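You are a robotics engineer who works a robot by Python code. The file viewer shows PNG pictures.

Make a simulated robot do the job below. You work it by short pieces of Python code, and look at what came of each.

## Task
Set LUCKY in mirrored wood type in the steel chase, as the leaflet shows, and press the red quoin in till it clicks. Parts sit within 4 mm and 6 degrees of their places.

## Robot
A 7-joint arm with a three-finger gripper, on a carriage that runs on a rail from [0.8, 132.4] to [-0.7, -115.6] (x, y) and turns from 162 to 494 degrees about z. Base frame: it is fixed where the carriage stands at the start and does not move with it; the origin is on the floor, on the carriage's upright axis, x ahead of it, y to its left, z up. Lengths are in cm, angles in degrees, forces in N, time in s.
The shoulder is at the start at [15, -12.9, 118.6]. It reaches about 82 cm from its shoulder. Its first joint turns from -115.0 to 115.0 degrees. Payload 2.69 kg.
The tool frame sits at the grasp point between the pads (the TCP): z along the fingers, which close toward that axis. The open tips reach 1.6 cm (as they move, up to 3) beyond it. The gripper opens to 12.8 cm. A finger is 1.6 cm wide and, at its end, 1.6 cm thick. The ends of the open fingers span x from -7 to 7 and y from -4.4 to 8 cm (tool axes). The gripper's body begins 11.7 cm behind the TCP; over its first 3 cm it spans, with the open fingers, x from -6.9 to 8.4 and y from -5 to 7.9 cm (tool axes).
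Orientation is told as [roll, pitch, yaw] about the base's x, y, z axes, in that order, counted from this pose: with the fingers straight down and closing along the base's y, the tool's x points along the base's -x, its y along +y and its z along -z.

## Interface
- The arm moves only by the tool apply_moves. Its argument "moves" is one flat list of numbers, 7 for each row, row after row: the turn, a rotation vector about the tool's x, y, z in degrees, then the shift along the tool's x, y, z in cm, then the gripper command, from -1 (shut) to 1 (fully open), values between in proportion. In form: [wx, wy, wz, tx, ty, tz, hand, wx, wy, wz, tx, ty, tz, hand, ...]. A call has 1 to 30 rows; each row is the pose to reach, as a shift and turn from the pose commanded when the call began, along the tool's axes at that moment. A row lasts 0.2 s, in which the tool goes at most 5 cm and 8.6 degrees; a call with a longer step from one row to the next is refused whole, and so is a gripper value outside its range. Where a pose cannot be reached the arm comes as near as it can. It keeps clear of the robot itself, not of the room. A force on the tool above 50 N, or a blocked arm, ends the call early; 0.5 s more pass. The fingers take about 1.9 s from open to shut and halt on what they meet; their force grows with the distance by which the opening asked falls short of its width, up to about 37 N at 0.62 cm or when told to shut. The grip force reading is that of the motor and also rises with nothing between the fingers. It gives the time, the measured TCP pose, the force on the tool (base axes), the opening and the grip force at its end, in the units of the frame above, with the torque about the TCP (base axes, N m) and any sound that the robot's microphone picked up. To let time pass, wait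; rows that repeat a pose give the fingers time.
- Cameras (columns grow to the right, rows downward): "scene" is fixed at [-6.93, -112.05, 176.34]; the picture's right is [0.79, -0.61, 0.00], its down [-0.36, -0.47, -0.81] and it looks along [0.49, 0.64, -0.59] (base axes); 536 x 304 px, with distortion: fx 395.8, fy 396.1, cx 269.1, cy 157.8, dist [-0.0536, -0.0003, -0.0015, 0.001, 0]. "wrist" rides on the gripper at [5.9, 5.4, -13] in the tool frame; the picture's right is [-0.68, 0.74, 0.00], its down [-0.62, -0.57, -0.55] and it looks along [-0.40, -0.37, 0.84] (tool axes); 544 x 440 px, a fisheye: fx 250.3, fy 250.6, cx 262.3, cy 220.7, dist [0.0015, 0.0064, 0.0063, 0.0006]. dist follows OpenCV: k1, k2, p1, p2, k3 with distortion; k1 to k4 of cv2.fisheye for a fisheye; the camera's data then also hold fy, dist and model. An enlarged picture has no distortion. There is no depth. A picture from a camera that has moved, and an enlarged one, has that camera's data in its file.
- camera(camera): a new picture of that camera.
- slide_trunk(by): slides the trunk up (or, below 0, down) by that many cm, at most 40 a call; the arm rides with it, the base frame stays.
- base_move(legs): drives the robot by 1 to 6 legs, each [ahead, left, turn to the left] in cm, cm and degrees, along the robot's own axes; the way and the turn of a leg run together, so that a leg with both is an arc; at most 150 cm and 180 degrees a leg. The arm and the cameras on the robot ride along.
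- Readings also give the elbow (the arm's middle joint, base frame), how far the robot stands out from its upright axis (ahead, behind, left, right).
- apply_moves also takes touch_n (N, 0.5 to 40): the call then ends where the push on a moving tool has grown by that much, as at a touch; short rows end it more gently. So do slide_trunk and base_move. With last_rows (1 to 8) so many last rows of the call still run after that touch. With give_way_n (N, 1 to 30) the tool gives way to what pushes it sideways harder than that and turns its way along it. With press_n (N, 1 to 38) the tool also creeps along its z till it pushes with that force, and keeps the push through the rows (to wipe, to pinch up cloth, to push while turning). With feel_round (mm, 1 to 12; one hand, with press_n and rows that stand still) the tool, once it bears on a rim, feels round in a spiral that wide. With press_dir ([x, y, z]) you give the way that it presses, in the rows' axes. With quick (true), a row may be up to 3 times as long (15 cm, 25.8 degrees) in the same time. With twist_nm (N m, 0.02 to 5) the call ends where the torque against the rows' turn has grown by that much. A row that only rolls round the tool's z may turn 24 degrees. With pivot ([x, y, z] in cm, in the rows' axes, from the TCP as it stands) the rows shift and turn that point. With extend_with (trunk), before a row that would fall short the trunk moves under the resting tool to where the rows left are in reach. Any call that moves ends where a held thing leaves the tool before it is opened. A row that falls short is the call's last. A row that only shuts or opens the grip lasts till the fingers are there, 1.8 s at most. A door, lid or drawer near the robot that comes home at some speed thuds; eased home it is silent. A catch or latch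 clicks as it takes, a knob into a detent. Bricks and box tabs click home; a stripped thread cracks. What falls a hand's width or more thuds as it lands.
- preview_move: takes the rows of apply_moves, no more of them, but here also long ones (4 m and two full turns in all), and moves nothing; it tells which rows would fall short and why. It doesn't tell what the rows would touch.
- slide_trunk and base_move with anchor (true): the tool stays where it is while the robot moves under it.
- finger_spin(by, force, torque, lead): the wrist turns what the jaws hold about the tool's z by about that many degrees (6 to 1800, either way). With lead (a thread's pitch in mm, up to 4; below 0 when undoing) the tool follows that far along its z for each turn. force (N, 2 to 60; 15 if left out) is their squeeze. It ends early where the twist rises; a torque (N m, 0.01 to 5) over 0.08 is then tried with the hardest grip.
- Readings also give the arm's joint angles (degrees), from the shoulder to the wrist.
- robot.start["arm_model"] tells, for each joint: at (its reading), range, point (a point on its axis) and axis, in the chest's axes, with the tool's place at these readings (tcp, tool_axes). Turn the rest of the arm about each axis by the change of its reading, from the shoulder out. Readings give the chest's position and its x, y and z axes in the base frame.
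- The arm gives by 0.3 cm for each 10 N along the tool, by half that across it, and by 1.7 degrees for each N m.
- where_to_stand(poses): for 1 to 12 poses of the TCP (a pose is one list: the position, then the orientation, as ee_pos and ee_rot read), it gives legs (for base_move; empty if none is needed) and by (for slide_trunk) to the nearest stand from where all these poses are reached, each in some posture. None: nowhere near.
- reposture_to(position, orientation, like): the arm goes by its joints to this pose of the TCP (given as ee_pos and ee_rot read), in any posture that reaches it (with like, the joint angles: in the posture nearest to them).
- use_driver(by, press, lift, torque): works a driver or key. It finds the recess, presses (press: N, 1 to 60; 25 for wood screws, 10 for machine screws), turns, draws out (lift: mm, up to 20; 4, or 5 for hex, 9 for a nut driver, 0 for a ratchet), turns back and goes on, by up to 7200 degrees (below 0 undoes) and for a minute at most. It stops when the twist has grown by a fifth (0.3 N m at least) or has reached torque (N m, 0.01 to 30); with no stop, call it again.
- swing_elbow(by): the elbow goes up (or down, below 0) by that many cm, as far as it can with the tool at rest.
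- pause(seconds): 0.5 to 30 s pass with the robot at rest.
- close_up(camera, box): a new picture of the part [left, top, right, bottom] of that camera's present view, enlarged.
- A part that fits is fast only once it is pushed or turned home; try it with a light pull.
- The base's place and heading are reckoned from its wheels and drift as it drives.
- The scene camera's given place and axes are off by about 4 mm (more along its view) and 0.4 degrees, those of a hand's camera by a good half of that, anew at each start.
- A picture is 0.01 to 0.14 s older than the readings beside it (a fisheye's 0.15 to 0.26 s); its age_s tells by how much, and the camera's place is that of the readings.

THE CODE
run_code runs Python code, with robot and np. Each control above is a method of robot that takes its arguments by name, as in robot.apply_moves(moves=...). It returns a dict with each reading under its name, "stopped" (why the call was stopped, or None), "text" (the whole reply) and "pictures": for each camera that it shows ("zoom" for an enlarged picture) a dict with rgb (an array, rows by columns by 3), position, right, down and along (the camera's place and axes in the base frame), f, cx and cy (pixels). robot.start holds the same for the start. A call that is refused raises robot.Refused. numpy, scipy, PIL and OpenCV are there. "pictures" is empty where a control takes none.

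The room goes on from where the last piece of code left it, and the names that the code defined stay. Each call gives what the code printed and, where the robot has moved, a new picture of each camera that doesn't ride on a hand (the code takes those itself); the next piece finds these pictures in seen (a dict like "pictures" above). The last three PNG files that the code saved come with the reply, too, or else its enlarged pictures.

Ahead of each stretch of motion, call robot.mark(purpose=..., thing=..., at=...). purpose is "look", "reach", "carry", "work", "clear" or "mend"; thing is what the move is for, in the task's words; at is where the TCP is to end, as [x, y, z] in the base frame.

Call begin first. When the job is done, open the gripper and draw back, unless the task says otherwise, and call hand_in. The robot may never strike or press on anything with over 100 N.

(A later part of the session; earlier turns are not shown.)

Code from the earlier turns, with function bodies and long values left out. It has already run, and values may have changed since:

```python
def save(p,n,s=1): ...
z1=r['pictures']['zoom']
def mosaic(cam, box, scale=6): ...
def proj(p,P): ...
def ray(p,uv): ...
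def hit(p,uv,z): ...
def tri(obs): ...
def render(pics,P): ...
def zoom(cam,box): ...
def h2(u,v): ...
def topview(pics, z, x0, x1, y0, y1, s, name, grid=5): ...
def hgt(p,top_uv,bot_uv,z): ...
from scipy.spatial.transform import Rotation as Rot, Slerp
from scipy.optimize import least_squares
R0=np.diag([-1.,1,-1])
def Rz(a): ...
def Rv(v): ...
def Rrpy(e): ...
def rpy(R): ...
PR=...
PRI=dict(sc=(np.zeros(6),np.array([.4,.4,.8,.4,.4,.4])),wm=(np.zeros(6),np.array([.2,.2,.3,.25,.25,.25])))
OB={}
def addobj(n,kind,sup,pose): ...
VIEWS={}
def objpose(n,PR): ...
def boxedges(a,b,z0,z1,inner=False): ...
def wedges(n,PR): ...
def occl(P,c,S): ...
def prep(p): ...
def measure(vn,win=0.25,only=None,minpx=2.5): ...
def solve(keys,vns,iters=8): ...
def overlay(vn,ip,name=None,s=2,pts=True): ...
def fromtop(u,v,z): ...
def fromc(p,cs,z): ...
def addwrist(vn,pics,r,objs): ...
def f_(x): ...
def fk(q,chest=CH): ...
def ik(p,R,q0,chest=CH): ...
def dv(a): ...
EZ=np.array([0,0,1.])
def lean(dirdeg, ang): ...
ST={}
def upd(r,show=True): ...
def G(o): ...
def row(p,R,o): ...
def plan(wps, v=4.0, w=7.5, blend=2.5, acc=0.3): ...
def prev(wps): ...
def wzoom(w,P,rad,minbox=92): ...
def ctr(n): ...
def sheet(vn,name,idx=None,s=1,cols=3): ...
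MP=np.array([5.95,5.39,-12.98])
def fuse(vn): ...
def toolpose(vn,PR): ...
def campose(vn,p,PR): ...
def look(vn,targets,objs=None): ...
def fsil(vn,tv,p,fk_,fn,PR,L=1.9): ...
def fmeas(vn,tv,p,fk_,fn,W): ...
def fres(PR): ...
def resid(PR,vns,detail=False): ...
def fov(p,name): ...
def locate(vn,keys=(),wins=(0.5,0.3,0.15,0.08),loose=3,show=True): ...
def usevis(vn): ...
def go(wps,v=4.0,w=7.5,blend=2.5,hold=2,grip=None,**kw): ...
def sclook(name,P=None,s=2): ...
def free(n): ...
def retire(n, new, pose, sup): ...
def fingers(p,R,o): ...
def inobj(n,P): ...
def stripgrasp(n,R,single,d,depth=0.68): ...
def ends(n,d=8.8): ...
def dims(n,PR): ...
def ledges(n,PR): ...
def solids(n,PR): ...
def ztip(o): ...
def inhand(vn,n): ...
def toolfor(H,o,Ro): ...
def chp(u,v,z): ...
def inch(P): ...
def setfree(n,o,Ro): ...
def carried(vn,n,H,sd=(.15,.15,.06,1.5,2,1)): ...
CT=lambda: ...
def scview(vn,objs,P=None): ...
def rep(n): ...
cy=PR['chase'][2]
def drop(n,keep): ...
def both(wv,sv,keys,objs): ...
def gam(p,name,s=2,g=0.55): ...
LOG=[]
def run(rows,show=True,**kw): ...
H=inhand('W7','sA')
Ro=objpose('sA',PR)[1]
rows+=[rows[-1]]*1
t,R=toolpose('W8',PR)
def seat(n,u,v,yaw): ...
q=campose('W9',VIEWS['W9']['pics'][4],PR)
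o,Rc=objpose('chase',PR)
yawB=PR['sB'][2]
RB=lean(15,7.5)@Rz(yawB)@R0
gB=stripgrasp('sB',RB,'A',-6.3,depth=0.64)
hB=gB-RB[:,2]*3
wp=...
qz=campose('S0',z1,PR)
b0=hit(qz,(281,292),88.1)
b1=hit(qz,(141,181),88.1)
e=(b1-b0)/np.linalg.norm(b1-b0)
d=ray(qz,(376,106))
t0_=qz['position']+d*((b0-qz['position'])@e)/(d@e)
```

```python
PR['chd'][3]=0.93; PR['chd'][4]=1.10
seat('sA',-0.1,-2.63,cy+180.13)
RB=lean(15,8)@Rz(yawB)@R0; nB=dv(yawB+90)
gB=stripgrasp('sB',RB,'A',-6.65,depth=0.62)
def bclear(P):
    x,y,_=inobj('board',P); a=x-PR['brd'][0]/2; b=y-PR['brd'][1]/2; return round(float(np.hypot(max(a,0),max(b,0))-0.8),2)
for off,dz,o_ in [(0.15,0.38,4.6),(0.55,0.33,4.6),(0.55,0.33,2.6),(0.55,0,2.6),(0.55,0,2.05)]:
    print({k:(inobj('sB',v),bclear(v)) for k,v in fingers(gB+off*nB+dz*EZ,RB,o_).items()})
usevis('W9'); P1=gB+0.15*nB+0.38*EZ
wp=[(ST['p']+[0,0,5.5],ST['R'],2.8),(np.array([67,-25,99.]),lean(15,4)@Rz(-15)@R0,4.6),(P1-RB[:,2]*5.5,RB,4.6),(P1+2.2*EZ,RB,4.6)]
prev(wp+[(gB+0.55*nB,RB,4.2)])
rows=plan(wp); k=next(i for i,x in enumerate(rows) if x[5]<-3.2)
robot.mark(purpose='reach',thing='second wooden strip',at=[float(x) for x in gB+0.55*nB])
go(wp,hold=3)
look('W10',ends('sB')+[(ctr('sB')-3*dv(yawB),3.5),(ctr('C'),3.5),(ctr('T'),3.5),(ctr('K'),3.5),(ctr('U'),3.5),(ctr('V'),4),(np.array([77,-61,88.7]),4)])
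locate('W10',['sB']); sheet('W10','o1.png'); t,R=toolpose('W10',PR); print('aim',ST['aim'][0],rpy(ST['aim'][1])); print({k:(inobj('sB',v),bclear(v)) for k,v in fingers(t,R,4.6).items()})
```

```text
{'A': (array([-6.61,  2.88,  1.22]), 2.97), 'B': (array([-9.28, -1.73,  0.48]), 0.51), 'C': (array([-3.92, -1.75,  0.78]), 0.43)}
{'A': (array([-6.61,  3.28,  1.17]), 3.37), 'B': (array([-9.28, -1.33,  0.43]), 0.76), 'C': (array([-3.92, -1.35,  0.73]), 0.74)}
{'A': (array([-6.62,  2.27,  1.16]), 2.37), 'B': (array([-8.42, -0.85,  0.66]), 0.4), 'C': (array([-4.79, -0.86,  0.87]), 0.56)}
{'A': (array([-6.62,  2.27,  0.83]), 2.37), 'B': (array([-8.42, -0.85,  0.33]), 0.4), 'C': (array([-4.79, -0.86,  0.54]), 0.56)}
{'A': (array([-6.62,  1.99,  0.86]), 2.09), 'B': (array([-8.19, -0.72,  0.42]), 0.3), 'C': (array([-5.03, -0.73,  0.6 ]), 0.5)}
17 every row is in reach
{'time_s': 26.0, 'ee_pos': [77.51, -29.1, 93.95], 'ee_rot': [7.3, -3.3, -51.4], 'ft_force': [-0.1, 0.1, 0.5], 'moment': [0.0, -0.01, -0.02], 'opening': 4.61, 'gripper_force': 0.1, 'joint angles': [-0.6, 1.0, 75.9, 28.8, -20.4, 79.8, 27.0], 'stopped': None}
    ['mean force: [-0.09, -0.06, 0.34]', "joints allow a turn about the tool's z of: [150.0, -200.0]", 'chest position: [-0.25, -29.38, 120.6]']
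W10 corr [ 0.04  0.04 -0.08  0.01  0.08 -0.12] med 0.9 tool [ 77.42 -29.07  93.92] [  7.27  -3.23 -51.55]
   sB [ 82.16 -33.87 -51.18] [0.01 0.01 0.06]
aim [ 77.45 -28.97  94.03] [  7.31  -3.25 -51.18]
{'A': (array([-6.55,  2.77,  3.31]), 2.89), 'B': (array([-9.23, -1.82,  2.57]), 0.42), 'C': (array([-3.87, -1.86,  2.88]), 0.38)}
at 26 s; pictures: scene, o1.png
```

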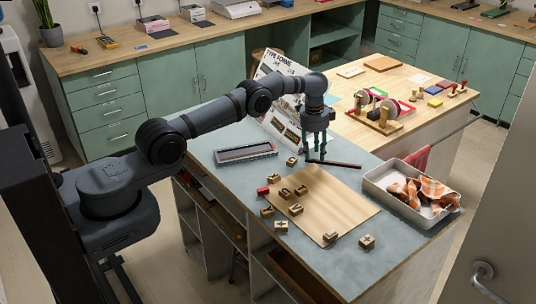

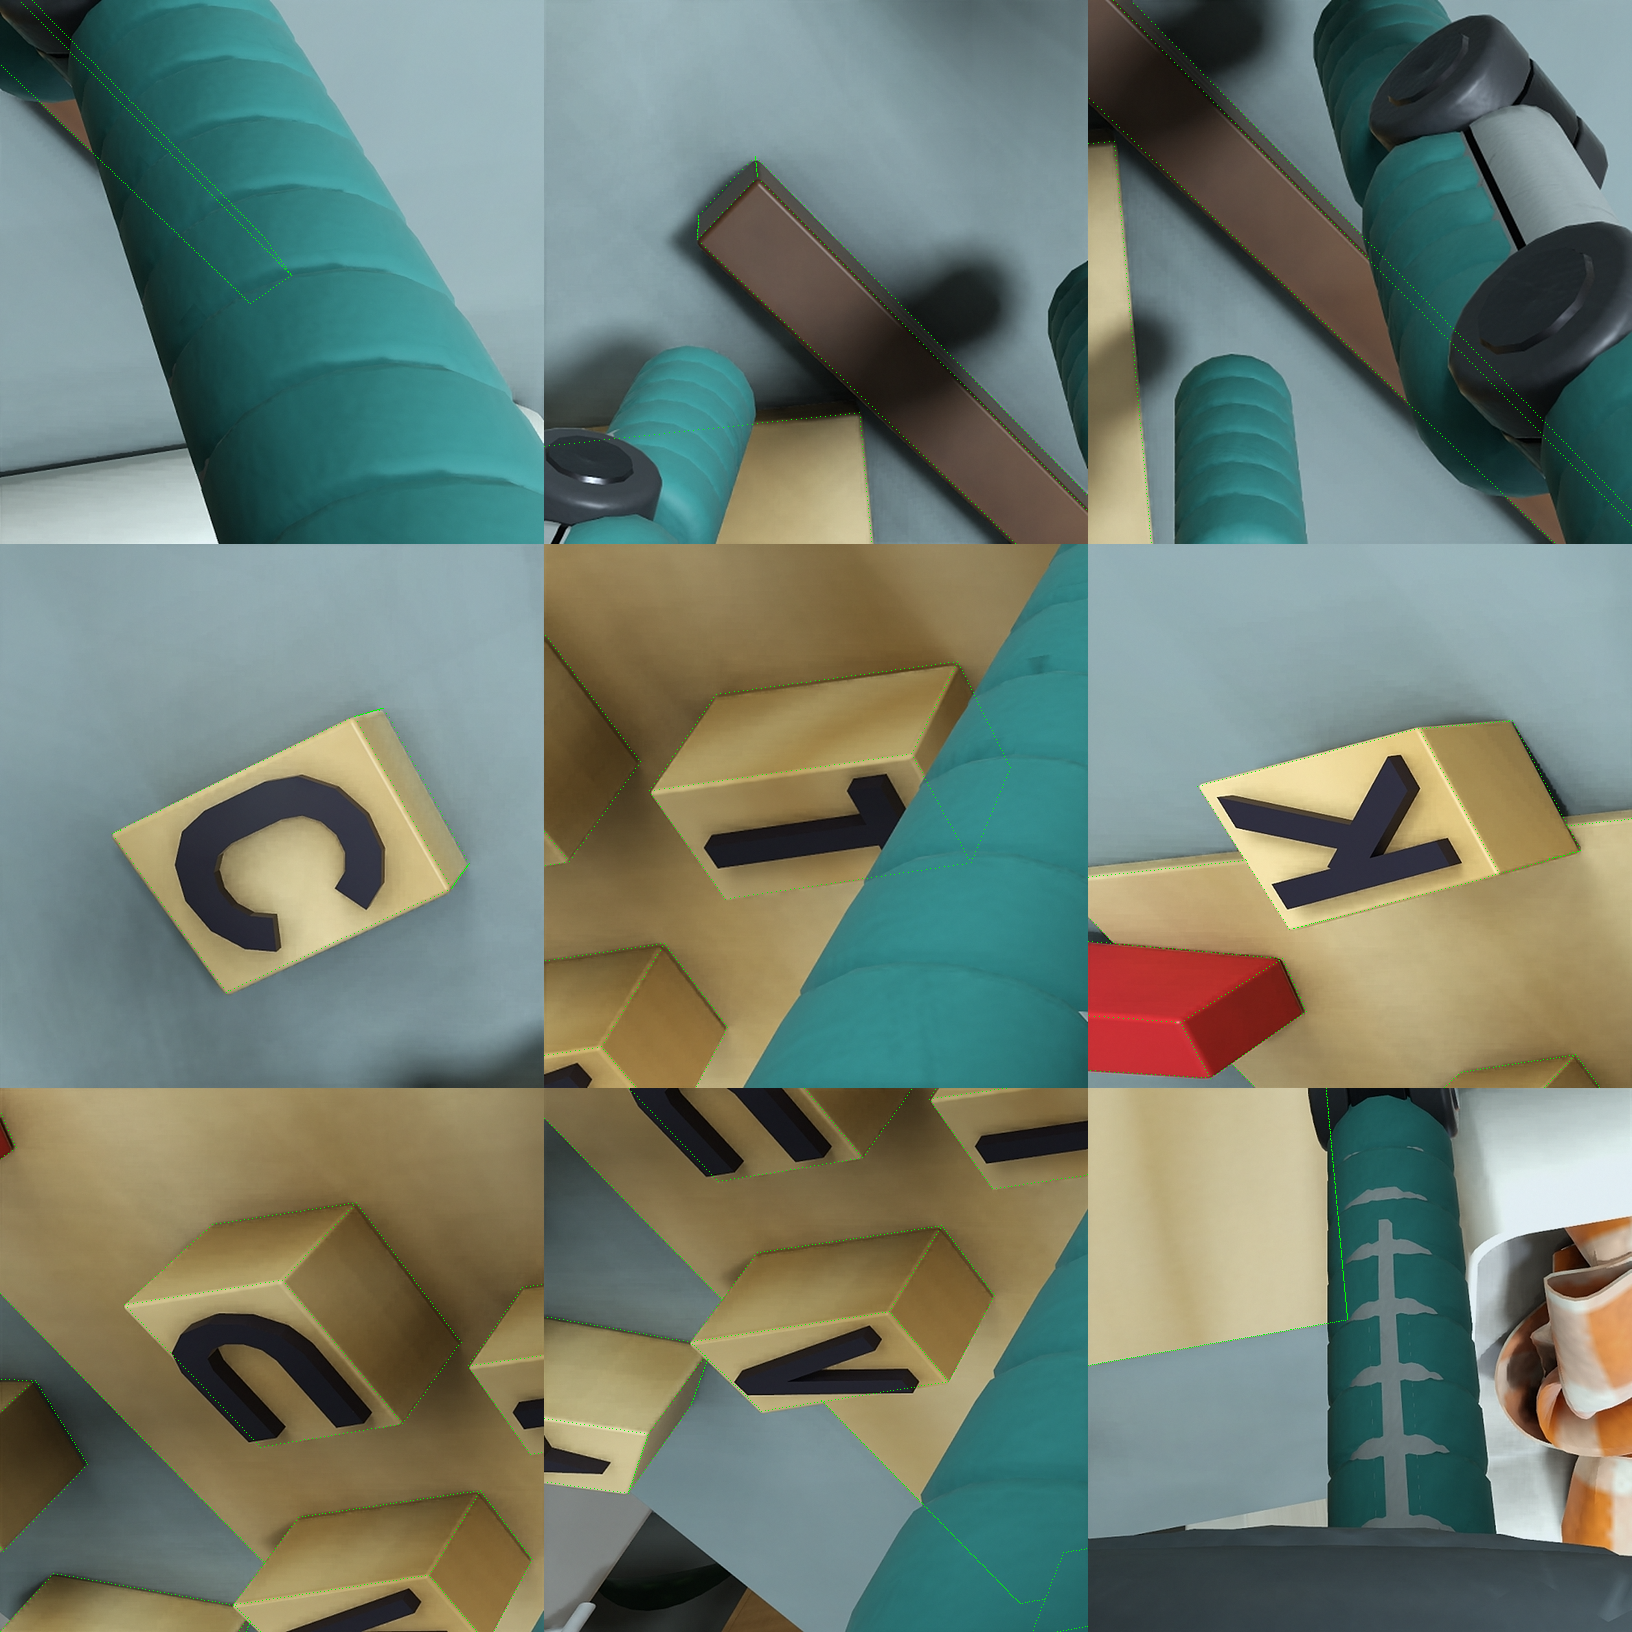

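```python
usevis('W10'); gB=stripgrasp('sB',RB,'A',-6.7,depth=0.60)
P1=gB+0.12*nB+0.38*EZ; P2=gB+0.55*nB+0.33*EZ; P3=gB+0.55*nB
rows=plan([(P1,RB,4.6)],v=2)+[row(P2,RB,4.6),row(P2,RB,2.6),row(P3,RB,2.6),row(P3,RB,2.6),row(P3,RB,1.65),row(P3,RB,1.65)]
run(rows)
retire('sB','sB0',PR['sB'],'table')
look('W11',ends('sB')[1:]+[(ctr('sB')-3*dv(yawB),3.5),(ctr('sB')+5*dv(yawB),3.5),(ctr('C'),3.5),(ctr('T'),3.5),(ctr('K'),3.5),(ctr('U'),3.5)])
free('sB'); PR['sB'][:3]+=0.55*nB; PRI['sB']=(PR['sB'].copy(),np.array([.3,.3,.1,3,5,1]))
locate('W11',['sB']); scview('S11',['sB','C','board'],ctr('sB')+[-2,2,0])
for w_ in (0.2,0.1): measure('S11',w_); solve(['sB','v_W11'],['W11','S11'])
print(PR['sB']); sheet('W11','o1.png',[0,1,2]); t,R=toolpose('W11',PR); print({k:(inobj('sB',v),bclear(v)) for k,v in fingers(t,R,2.0).items()},P3)
```

```text
{'time_s': 29.2, 'ee_pos': [77.63, -28.78, 91.55], 'ee_rot': [7.3, -3.3, -51.0], 'ft_force': [-0.7, -0.5, 0.3], 'moment': [0.01, 0.0, -0.01], 'opening': 2.15, 'gripper_force': 21.0, 'joint angles': [-0.5, 0.4, 81.3, 22.8, -20.8, 80.7, 26.6], 'stopped': None}
    ['mean force: [0.17, -0.02, 0.19]', "joints allow a turn about the tool's z of: [150.0, -200.0]", 'chest position: [-0.23, -29.38, 120.6]']
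W11 corr [ 0.07  0.08  0.02 -0.04  0.08 -0.02] med 1.03 tool [ 77.62 -28.71  91.55] [  7.17  -3.3  -50.97]
   sB [ 82.56 -33.33  88.17 -50.35   7.    -0.89] [0.01 0.02 0.07 0.08 0.66 0.33]
[ 82.55 -33.28  88.18 -50.42   7.07  -0.06]
{'A': (array([-6.5 ,  1.34,  0.72]), 1.95), 'B': (array([-8.06, -1.35,  0.62]), 0.29), 'C': (array([-4.95, -1.36,  0.8 ]), 0.37)} [ 77.74 -28.67  91.47]
at 29 s; pictures: scene, zf.png, o1.png
```

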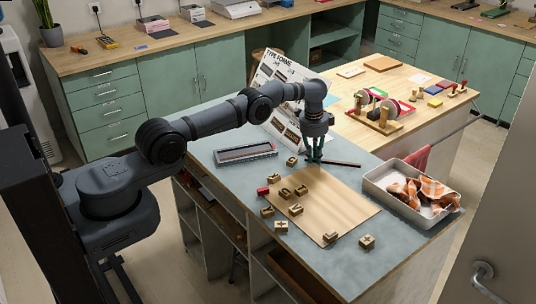

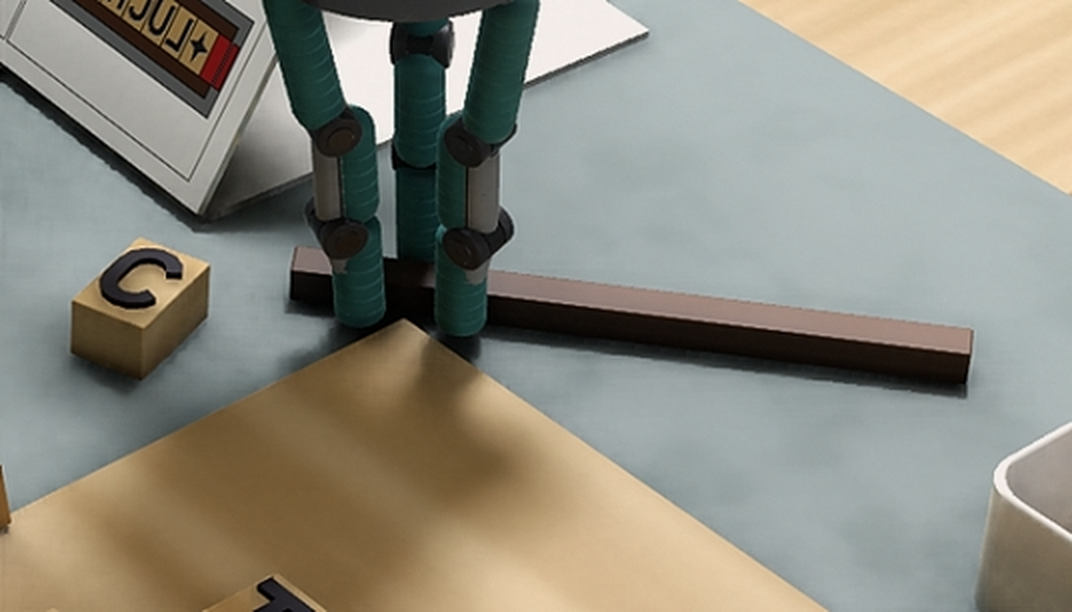

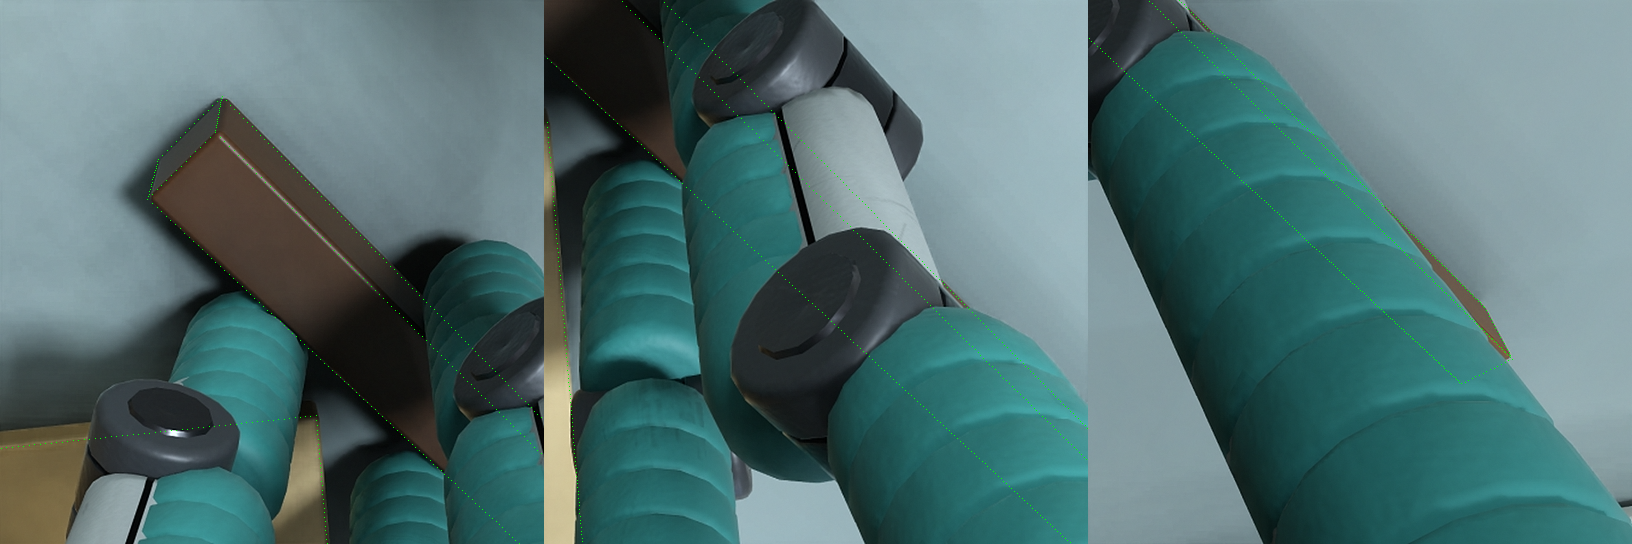

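```python
H=inhand('W11','sB'); usevis('W11')
def sBpose(u,v,zg,pitch): # zg: bottom height at the grip
    Ro=Rz(cy)@Rv([0,-pitch,0]); return toolfor(H,chp(u-6.5,v,zg)+Ro@[6.5,0,0],Ro)
pT,RT=sBpose(0.3,2.5,0.65,2.5); print(pT,rpy(RT))
robot.mark(purpose='carry',thing='second wooden strip',at=[float(x) for x in sBpose(-0.05,2.72,0.6,0.3)[0]])
go([(ST['p']+[-1.2,-0.2,6.5],ST['R'],1.65),(pT+[0,0,5.2],RT,1.65),(pT+[0,0,1.4],RT,1.65)],hold=3)
look('W12',CT()+[(ctr('K'),3.5),(ctr('C'),3.5),(ctr('Q'),3.5)]); drop('sB',['W12'])
carried('W12','sB',H); locate('W12',['sB'],wins=(0.4,0.25,0.15,0.08)); both('W12','S12',['sB'],['chase','sA','sB']); rep('sB')
t,R=toolpose('W12',PR); print({k:inch(v) for k,v in fingers(t,R,2.1).items()},'aim',ST['aim'][0],rpy(ST['aim'][1]))
sheet('W12','o1.png',range(6)); overlay('S12',0,'zf.png');
```

```text
[55.05 -4.78 93.12] [  0.11  -5.8  -19.8 ]
{'time_s': 32.5, 'ee_pos': [55.25, -4.68, 94.67], 'ee_rot': [0.2, -5.4, -19.9], 'ft_force': [0.1, 0.6, -0.4], 'moment': [0.01, 0.02, 0.02], 'opening': 2.15, 'gripper_force': 20.2, 'joint angles': [-23.8, -7.3, 41.4, 104.3, -17.2, 35.8, 48.2], 'stopped': None}
    ['mean force: [0.4, -0.04, -0.51]', "joints allow a turn about the tool's z of: [140.0, -220.0]", 'chest position: [-0.21, -29.38, 120.6]']
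W12 corr [ 0.12  0.09  0.09 -0.14  0.07 -0.12] med 0.63 tool [55.23 -4.56 94.72] [  0.07  -5.47 -19.99]
   sB [ 61.8   -6.46  91.45 -19.85   1.92  -2.66] [0.01 0.02 0.04 0.06 0.48 0.22]
sB centre [0.41 2.72 2.38] rot [ 1.81 -2.29 -0.29] corners [array([-9.97,  2.2 ,  1.95]), array([-9.96,  3.33,  1.99]), array([10.79,  2.1 ,  2.78]), array([10.79,  3.23,  2.82])]
{'A': array([-6.14,  4.16,  2.95]), 'B': array([-7.75,  1.39,  2.8 ]), 'C': array([-4.56,  1.37,  3.1 ])} aim [55.05 -4.78 94.52] [  0.11  -5.8  -19.8 ]
at 33 s; pictures: scene, o1.png, zf.png
```

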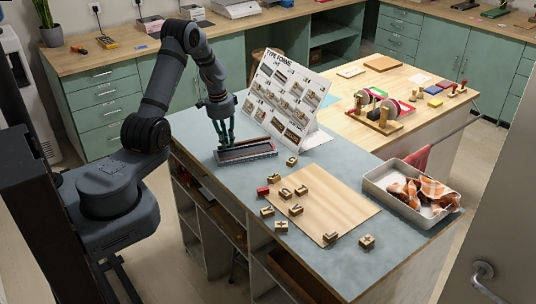

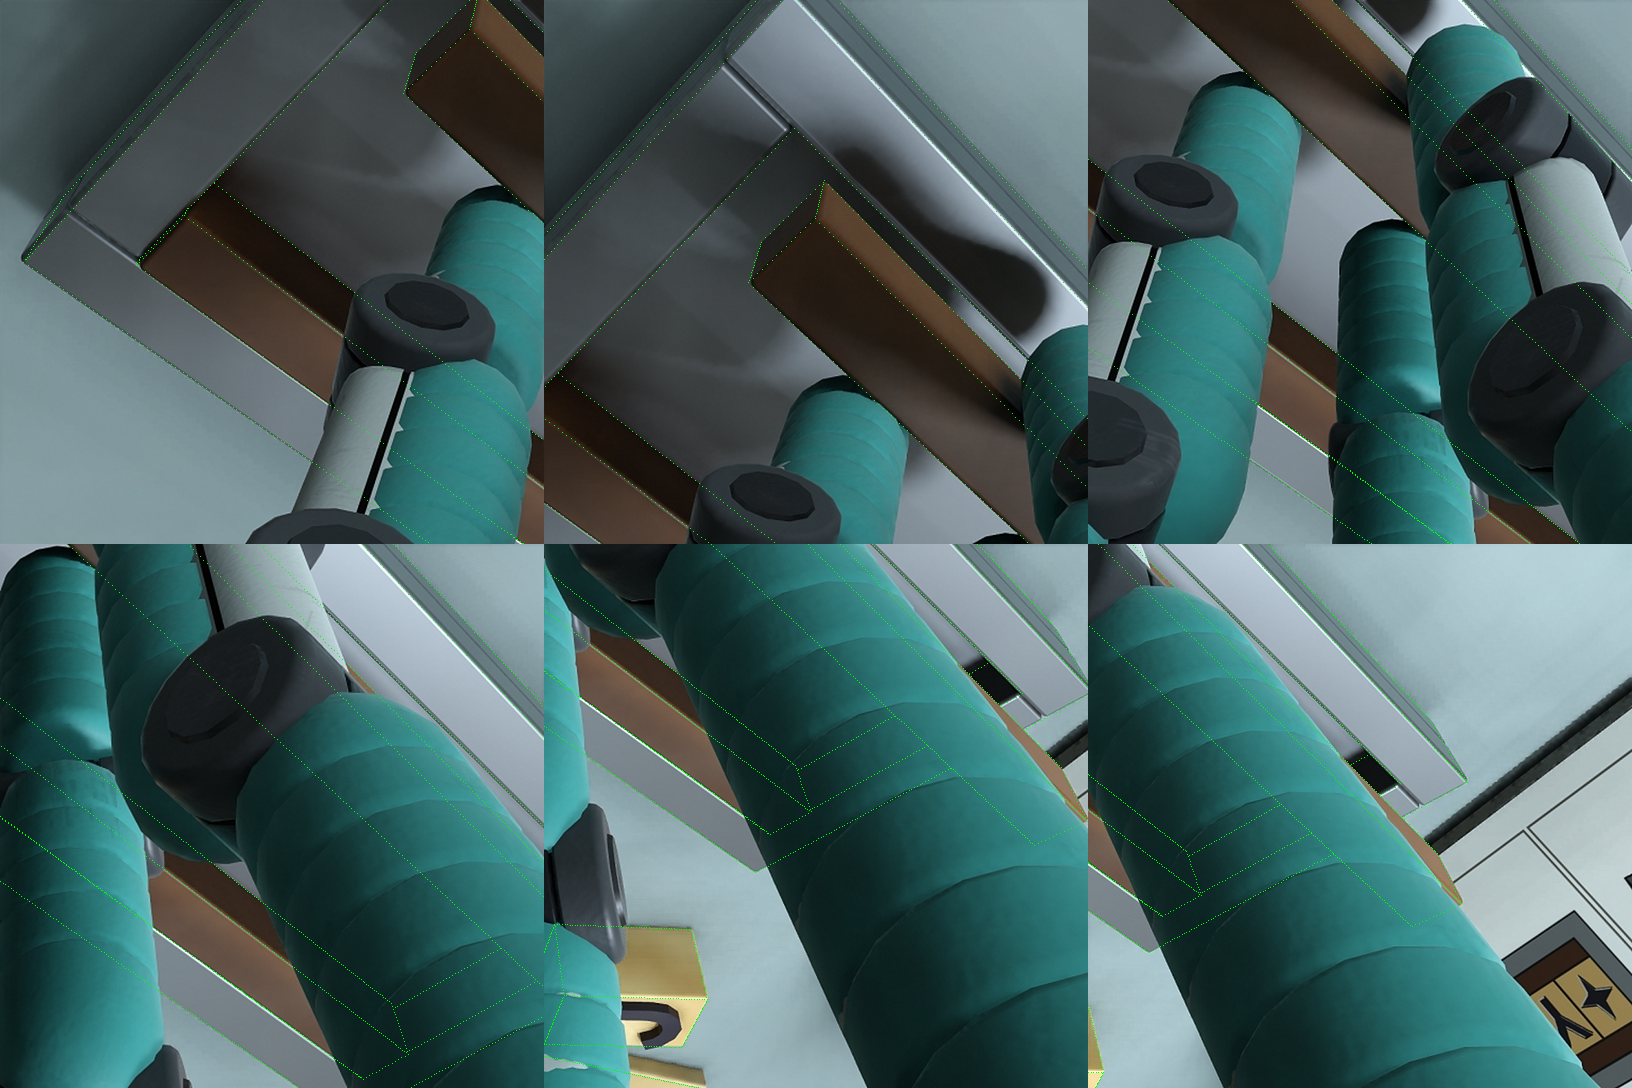

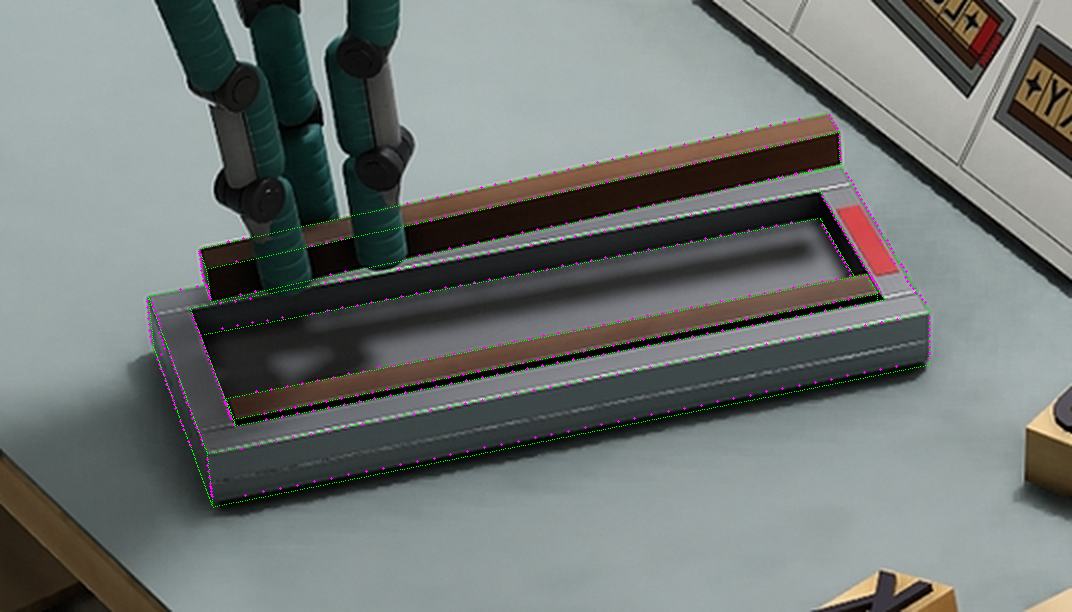

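```python
H=inhand('W12','sB'); usevis('W12')
seq=[(0.35,2.55,1.85,2.4),(0.3,2.45,1.4,2.5),(0.25,2.45,1.0,2.5),(0.15,2.47,0.75,2.5),(0.0,2.5,0.68,2.5),(-0.12,2.52,0.66,2.5),(-0.12,2.54,0.65,2.0),(-0.12,2.56,0.64,1.4),(-0.11,2.6,0.62,0.8),(-0.09,2.64,0.6,0.3)]
rows=[row(*sBpose(*s),1.65) for s in seq]; rows+=[rows[-1]]*2
run(rows,touch_n=6)
look('W13',CT()+[(ctr('K'),3.5),(ctr('C'),3.5),(ctr('Q'),3.5)]); drop('sB',['W13'])
carried('W13','sB',H,(.15,.15,.2,1.5,2,2)); locate('W13',['sB'],wins=(0.4,0.25,0.15,0.08)); both('W13','S13',['sB'],['chase','sA','sB']); rep('sB')
t,R=toolpose('W13',PR); print({k:inch(v) for k,v in fingers(t,R,2.1).items()},'aim',sBpose(*seq[-1])[0])
gam(VIEWS['W13']['pics'][1],'o1.png')
```

```text
{'time_s': 35.1, 'ee_pos': [54.73, -4.61, 93.11], 'ee_rot': [-1.3, -4.1, -19.6], 'ft_force': [1.4, -1.8, 3.0], 'moment': [0.03, -0.01, -0.01], 'opening': 2.15, 'gripper_force': 20.9, 'joint angles': [-24.1, -7.2, 44.8, 101.9, -17.0, 37.1, 47.3], 'stopped': None}
    ['mean force: [0.98, -1.09, 2.96]', "joints allow a turn about the tool's z of: [140.0, -220.0]", 'chest position: [-0.25, -29.41, 120.6]']
W13 corr [ 0.16  0.14 -0.02 -0.07  0.16 -0.12] med 0.74 tool [54.86 -4.48 93.11] [ -1.47  -3.93 -19.74]
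   sB [ 61.2   -6.5   89.56 -19.18  -3.6   -2.65] [0.02 0.03 0.07 0.1  0.58 0.35]
sB centre [-0.17  2.58  0.6 ] rot [-1.61 -0.8   0.07] corners [array([-10.55,   2.  ,   0.47]), array([-10.55,   3.13,   0.44]), array([10.22,  2.02,  0.76]), array([10.22,  3.15,  0.73])]
{'A': array([-6.59,  4.03,  1.28]), 'B': array([-8.2 ,  1.26,  1.24]), 'C': array([-5.  ,  1.26,  1.46])} aim [54.87 -4.43 93.22]
at 35 s; pictures: scene, zf.png, o1.png
```

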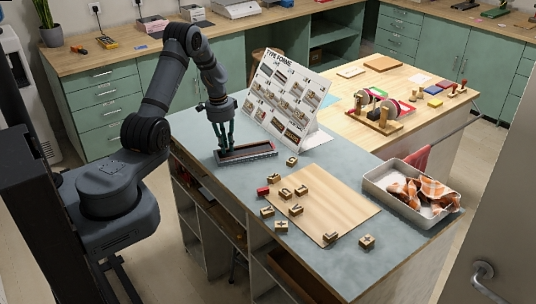

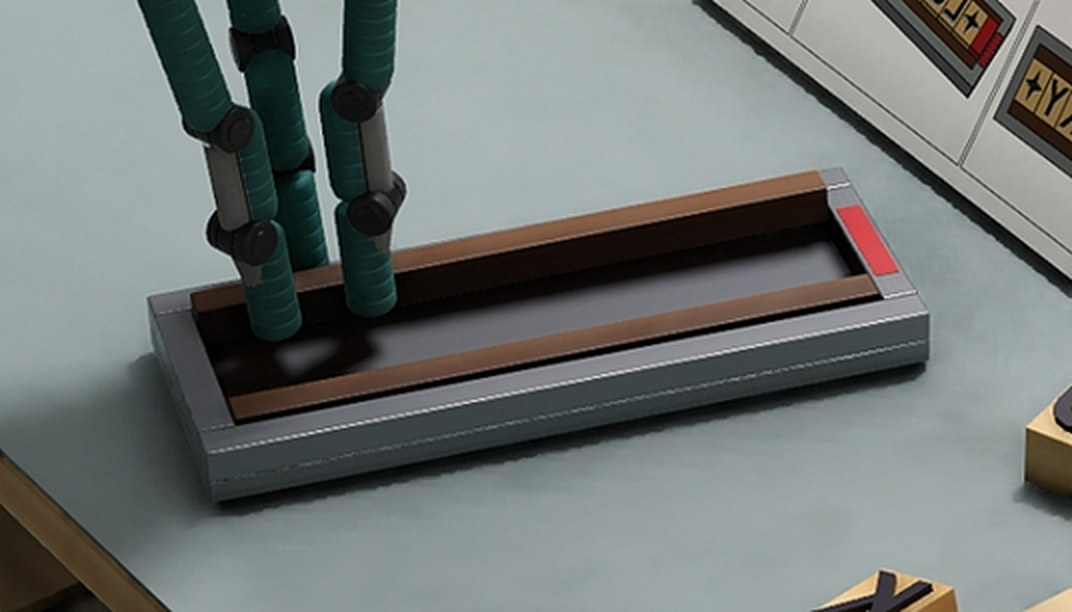

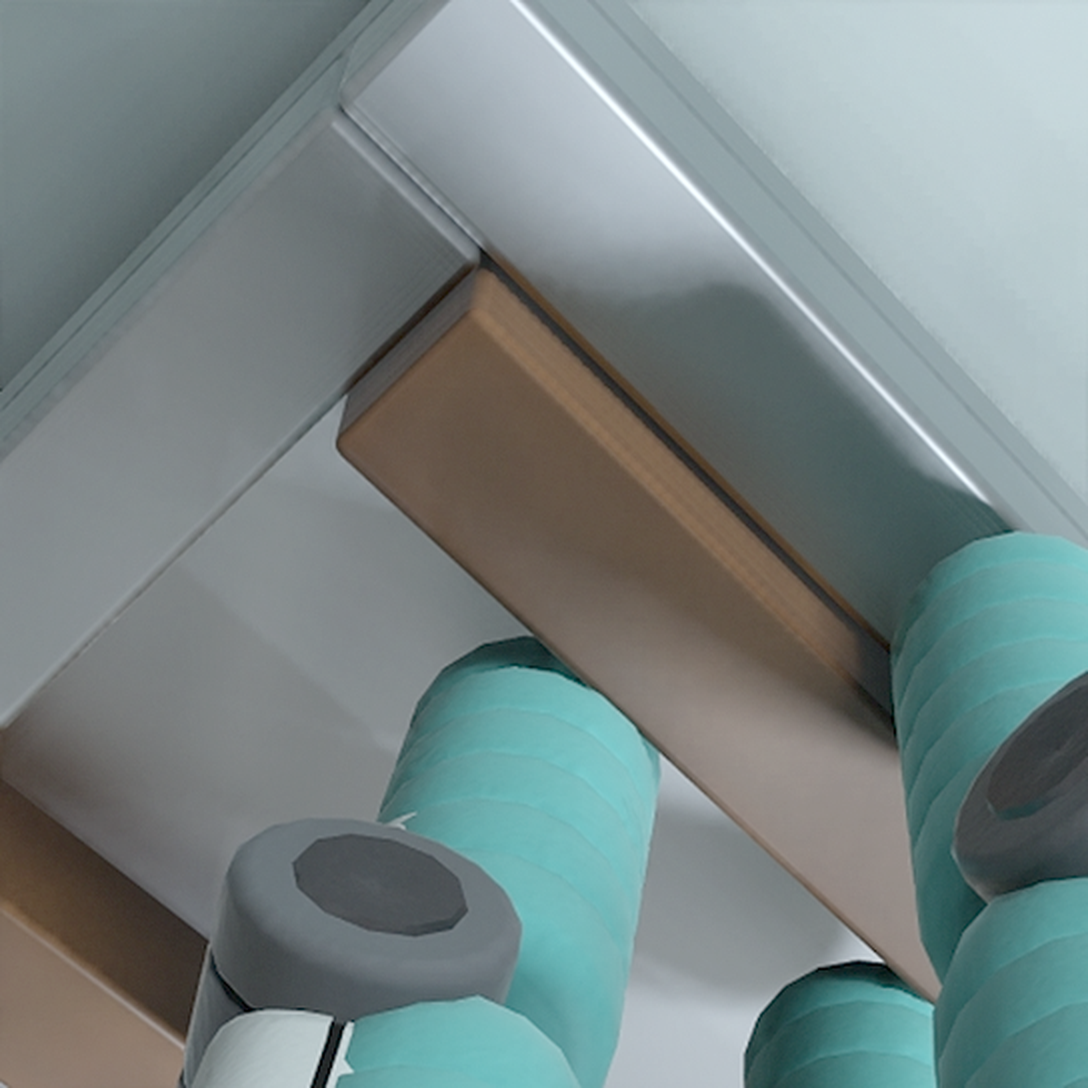

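```python
usevis('W13')
robot.mark(purpose='clear',thing='second wooden strip',at=[float(x) for x in ST['p']+[0,0,0.2]])
run([row(ST['p']+[0,0,0.08],ST['R'],2.9),row(ST['p']+[0,0,0.22],ST['R'],2.9),row(ST['p']+[0,0,0.22],ST['R'],2.9)])
seat('sB',-0.1,2.58,cy); scview('S14',['chase','sA','sB'])
for w_ in (0.25,0.12): measure('S14',w_); sd,m=solve(['sB'],['S14'])
rep('sB'); print(m)
RP=Rz(cy+30)@R0
if abs(inch(objpose('sB',PR)[0])[1]-2.58)<0.2:
    robot.mark(purpose='work',thing='both wooden strips',at=[float(x) for x in chp(0.75,0,3.35)])
    go([(ST['p']+[0,0,1.8],ST['R'],2.9),(chp(0.75,0,6.0),RP,0.7),(chp(0.75,0,4.7),RP,0.7)],v=2.5,blend=1.0,hold=3)
    look('W14',CT()+[(ctr('K'),3.5),(ctr('C'),3.5),(ctr('Q'),3.5)]); drop('sB',['W14']); drop('sA',['W14'])
    locate('W14',['sA','sB'],wins=(0.4,0.25,0.15,0.08)); both('W14','S14',['sA','sB'],['chase','sA','sB']); rep('sA'); rep('sB')
    t,R=toolpose('W14',PR); print({k:inch(v) for k,v in fingers(t,R,ST['r']['opening']).items()},'aim',ST['aim'][0],rpy(ST['aim'][1]))
    sheet('W14','o1.png',range(6)); save(ST['w'],'w.png',2)
```

```text
{'time_s': 36.3, 'ee_pos': [54.7, -4.74, 93.17], 'ee_rot': [-1.3, -4.0, -19.6], 'ft_force': [0.5, 0.4, 0.4], 'moment': [0.0, 0.02, 0.01], 'opening': 2.86, 'gripper_force': 0.0, 'joint angles': [-24.1, -7.3, 44.4, 102.1, -16.9, 37.2, 47.2], 'stopped': None}
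    ["joints allow a turn about the tool's z of: [140.0, -220.0]", 'chest position: [-0.22, -29.37, 120.59]']
sB centre [-0.12  2.57  0.  ] rot [ 0.    0.   -0.18] corners [array([-10.51,   2.04,   0.  ]), array([-10.51,   3.17,   0.  ]), array([10.26,  1.97,  0.  ]), array([10.27,  3.1 ,  0.  ])]
0.442250707658004
{'time_s': 38.6, 'ee_pos': [61.37, -9.0, 93.85], 'ee_rot': [-0.1, 0.3, 10.5], 'ft_force': [0.4, -0.1, -0.8], 'moment': [0.01, 0.0, -0.02], 'opening': 0.76, 'gripper_force': 0.1, 'joint angles': [-13.9, -9.0, 51.5, 83.2, -14.0, 53.0, -2.1], 'stopped': None}
    ['mean force: [0.03, -0.05, -0.15]', "joints allow a turn about the tool's z of: [180.0, -170.0]", 'chest position: [-0.23, -29.39, 120.6]']
W14 corr [ 0.06  0.1  -0.01 -0.1  -0.01  0.07] med 1.22 tool [61.34 -8.89 93.83] [-0.19  0.31 10.58]
   sA [ 59.51 -11.33 160.56] [0.01 0.   0.03]
   sB [ 61.34  -6.25 -18.9 ] [0.01 0.01 0.04]
sA centre [-0.12 -2.63  0.  ] rot [   0.      0.   -179.79] corners [array([10.27, -2.02,  0.  ]), array([10.27, -3.16,  0.  ]), array([-10.51,  -2.1 ,   0.  ]), array([-10.5 ,  -3.23,   0.  ])]
sB centre [-0.1   2.77  0.  ] rot [0.   0.   0.83] corners [array([-10.47,   2.05,   0.  ]), array([-10.49,   3.18,   0.  ]), array([10.3 ,  2.35,  0.  ]), array([10.28,  3.48,  0.  ])]
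{'A': array([0.2 , 1.29, 2.26]), 'B': array([ 0.21, -0.75,  2.27]), 'C': array([1.97, 0.28, 2.26])} aim [61.2  -9.14 93.71] [ 0.    0.   10.35]
at 39 s; pictures: scene, zf.png, o1.png, w.png
```

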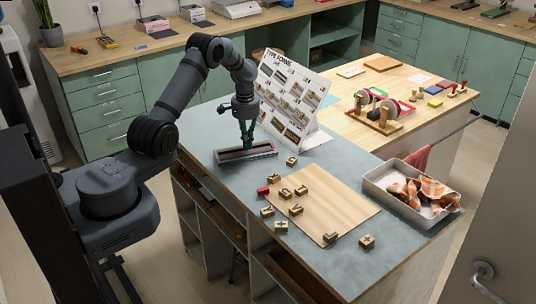

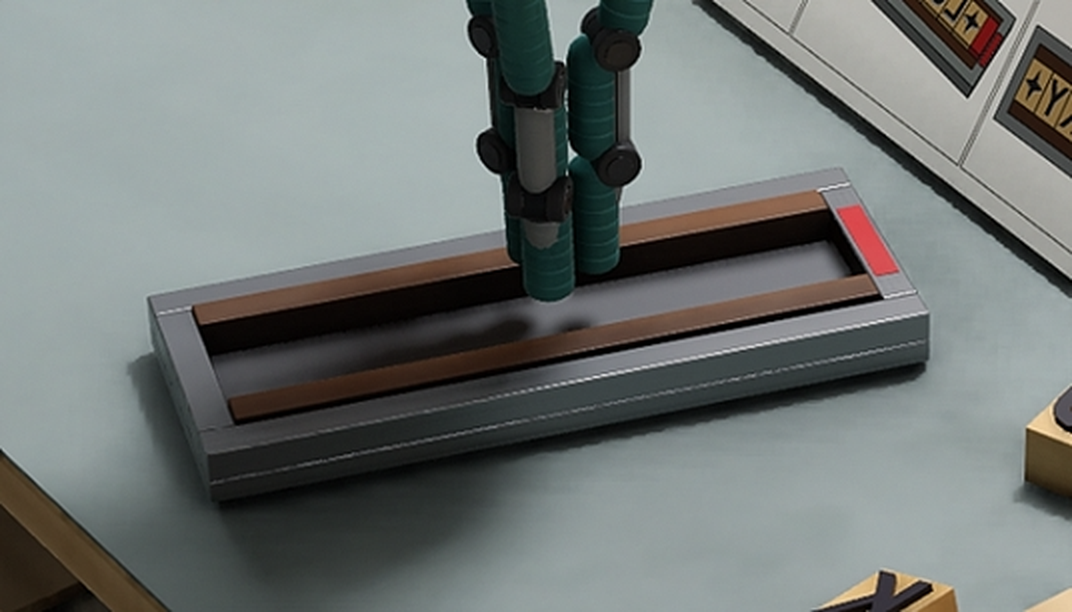

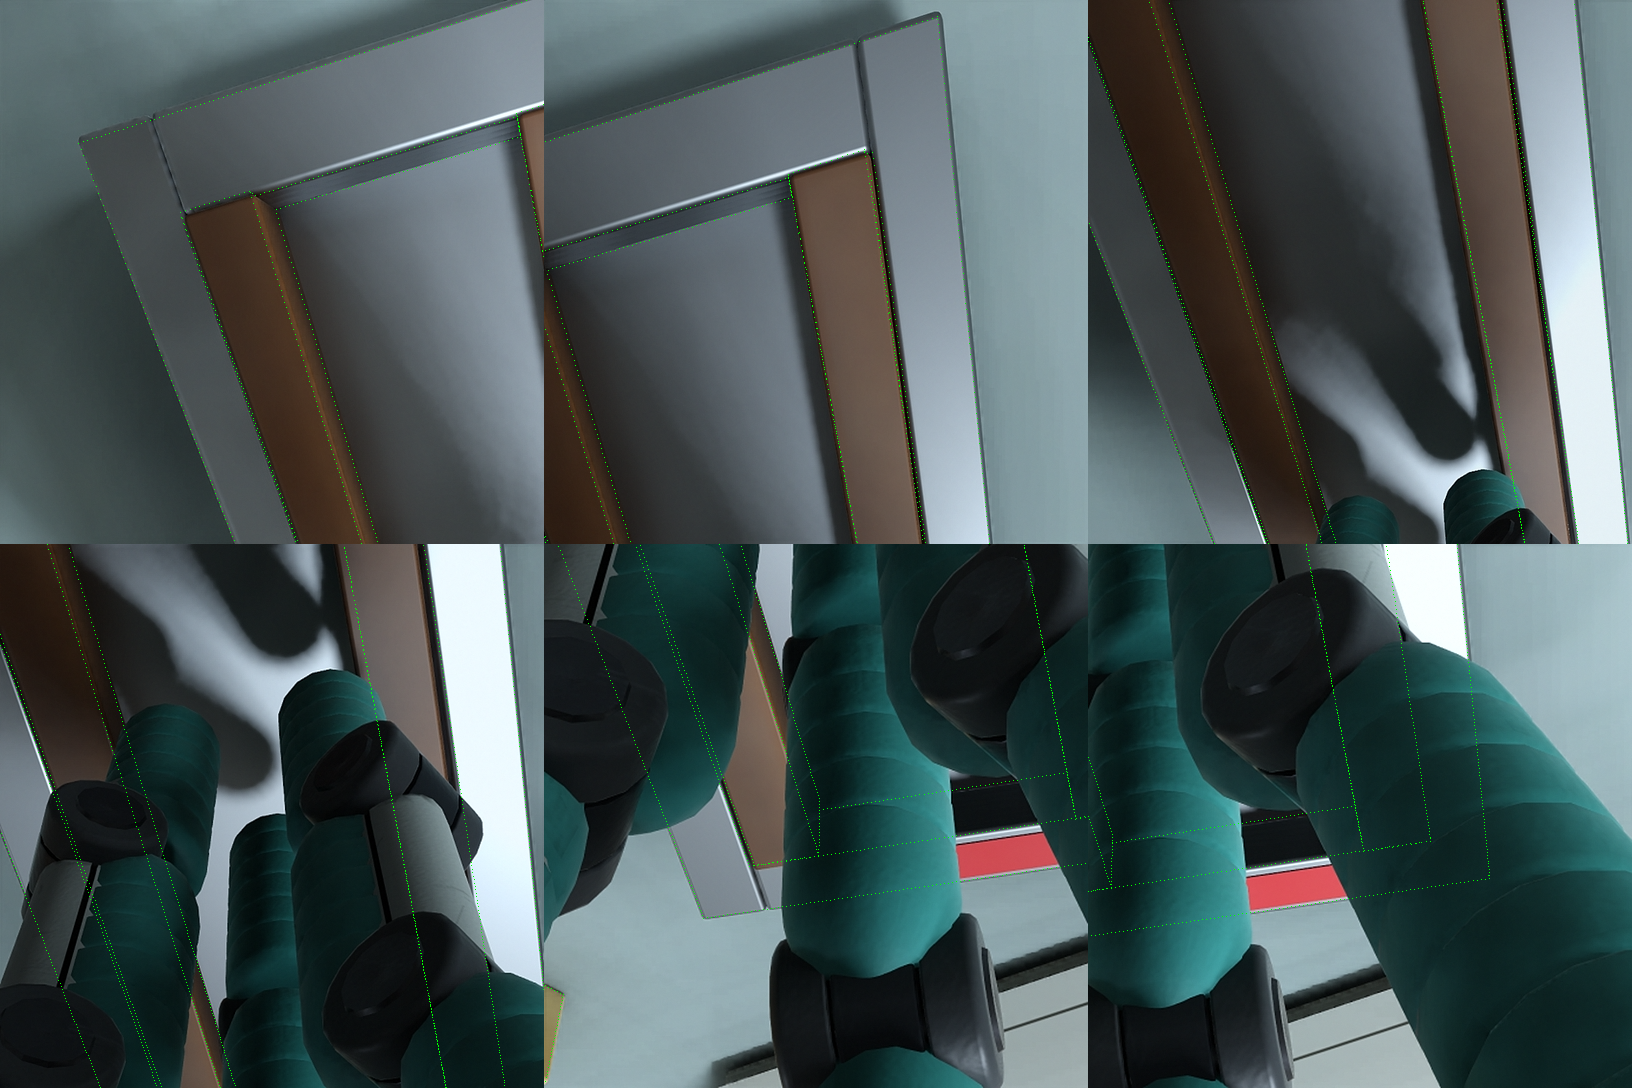

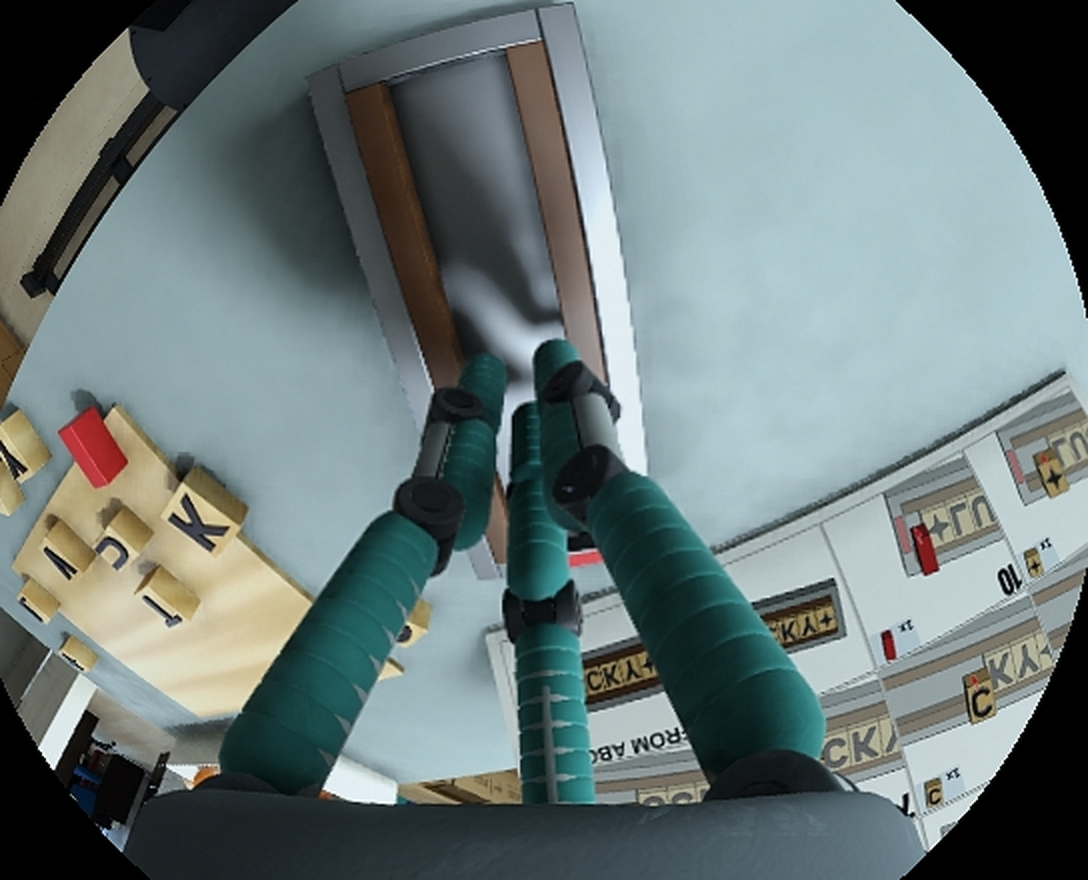

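```python
seat('sB',-0.1,2.57,cy-0.18); seat('sA',-0.1,-2.63,cy+180.13)
locate('W14',[],wins=(0.08,0.05)); locate('W14',['sA','sB'],wins=(0.05,0.05)); rep('sA');rep('sB')
names=['W8','W9','W10','W11','W12','W13',None,'W14']
def chain(x,start=0,stop=None):
    p=LOG[start][0]+x[:3]; R=Rv(x[3:6])@LOG[start][1]; out=[]
    for l in LOG[start:stop]:
        rw=l[2][-1]; p=p+R@rw[3:6]; R=R@Rv(rw[:3]); out.append((p,R))
    return out
def cres(x):
    o=[]
    for (p,R),vn in zip(chain(x),names):
        if vn: t,Rt=toolpose(vn,PR); o.append(np.r_[t-p,np.degrees(Rot.from_matrix(Rt@R.T).as_rotvec())])
    return np.array(o)
s=least_squares(lambda x:cres(x).ravel(),np.zeros(6)); print(s.x); print(cres(s.x))
for (p,R),l in zip(chain(s.x),LOG): print(np.array(l[3]['ee_pos'])-p,l[3]['ft_force'])
```

```text
W14 corr [ 0.04  0.11 -0.02 -0.12 -0.08  0.11] med 1.05 tool [61.33 -8.88 93.83] [-0.23  0.25 10.62]
W14 corr [ 0.05  0.12 -0.01 -0.12 -0.05  0.11] med 0.87 tool [61.34 -8.88 93.83] [-0.22  0.27 10.62]
   sA [ 59.52 -11.32 160.56] [0.01 0.   0.03]
   sB [ 61.28  -6.41 -19.78] [0.01 0.01 0.04]
sA centre [-0.1  -2.62  0.  ] rot [   0.      0.   -179.79] corners [array([10.28, -2.01,  0.  ]), array([10.29, -3.15,  0.  ]), array([-10.49,  -2.09,   0.  ]), array([-10.49,  -3.22,   0.  ])]
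sB centre [-0.1  2.6  0. ] rot [ 0.    0.   -0.14] corners [array([-10.49,   2.05,   0.  ]), array([-10.49,   3.19,   0.  ]), array([10.28,  2.  ,  0.  ]), array([10.29,  3.14,  0.  ])]
[-0.05  0.03 -0.12 -0.14  0.52 -0.21]
[[ 0.05 -0.    0.08 -0.11 -0.44  0.16]
 [-0.04 -0.04 -0.04  0.05 -0.02  0.23]
 [ 0.01 -0.06 -0.15  0.03  0.03 -0.14]
 [-0.1  -0.09 -0.06 -0.1   0.09  0.06]
 [ 0.05  0.1   0.14 -0.01  0.4  -0.13]
 [ 0.03  0.05  0.02  0.1  -0.14 -0.25]
 [-0.01  0.04  0.01 -0.04 -0.    0.16]]
[ 0.08 -0.02  0.05] [2.9, 0.6, 3.1]
[-0.06 -0.12 -0.06] [0.8, -0.3, 1.6]
[ 0.1  -0.09 -0.12] [-0.1, 0.1, 0.5]
[-0.1  -0.16 -0.07] [-0.7, -0.5, 0.3]
[ 0.07 -0.01  0.09] [0.1, 0.6, -0.4]
[-0.1  -0.08  0.03] [1.4, -1.8, 3.0]
[-0.13 -0.21 -0.13] [0.5, 0.4, 0.4]
[ 0.03 -0.08  0.02] [0.4, -0.1, -0.8]
at 39 s; pictures: none, as the robot has not moved
```

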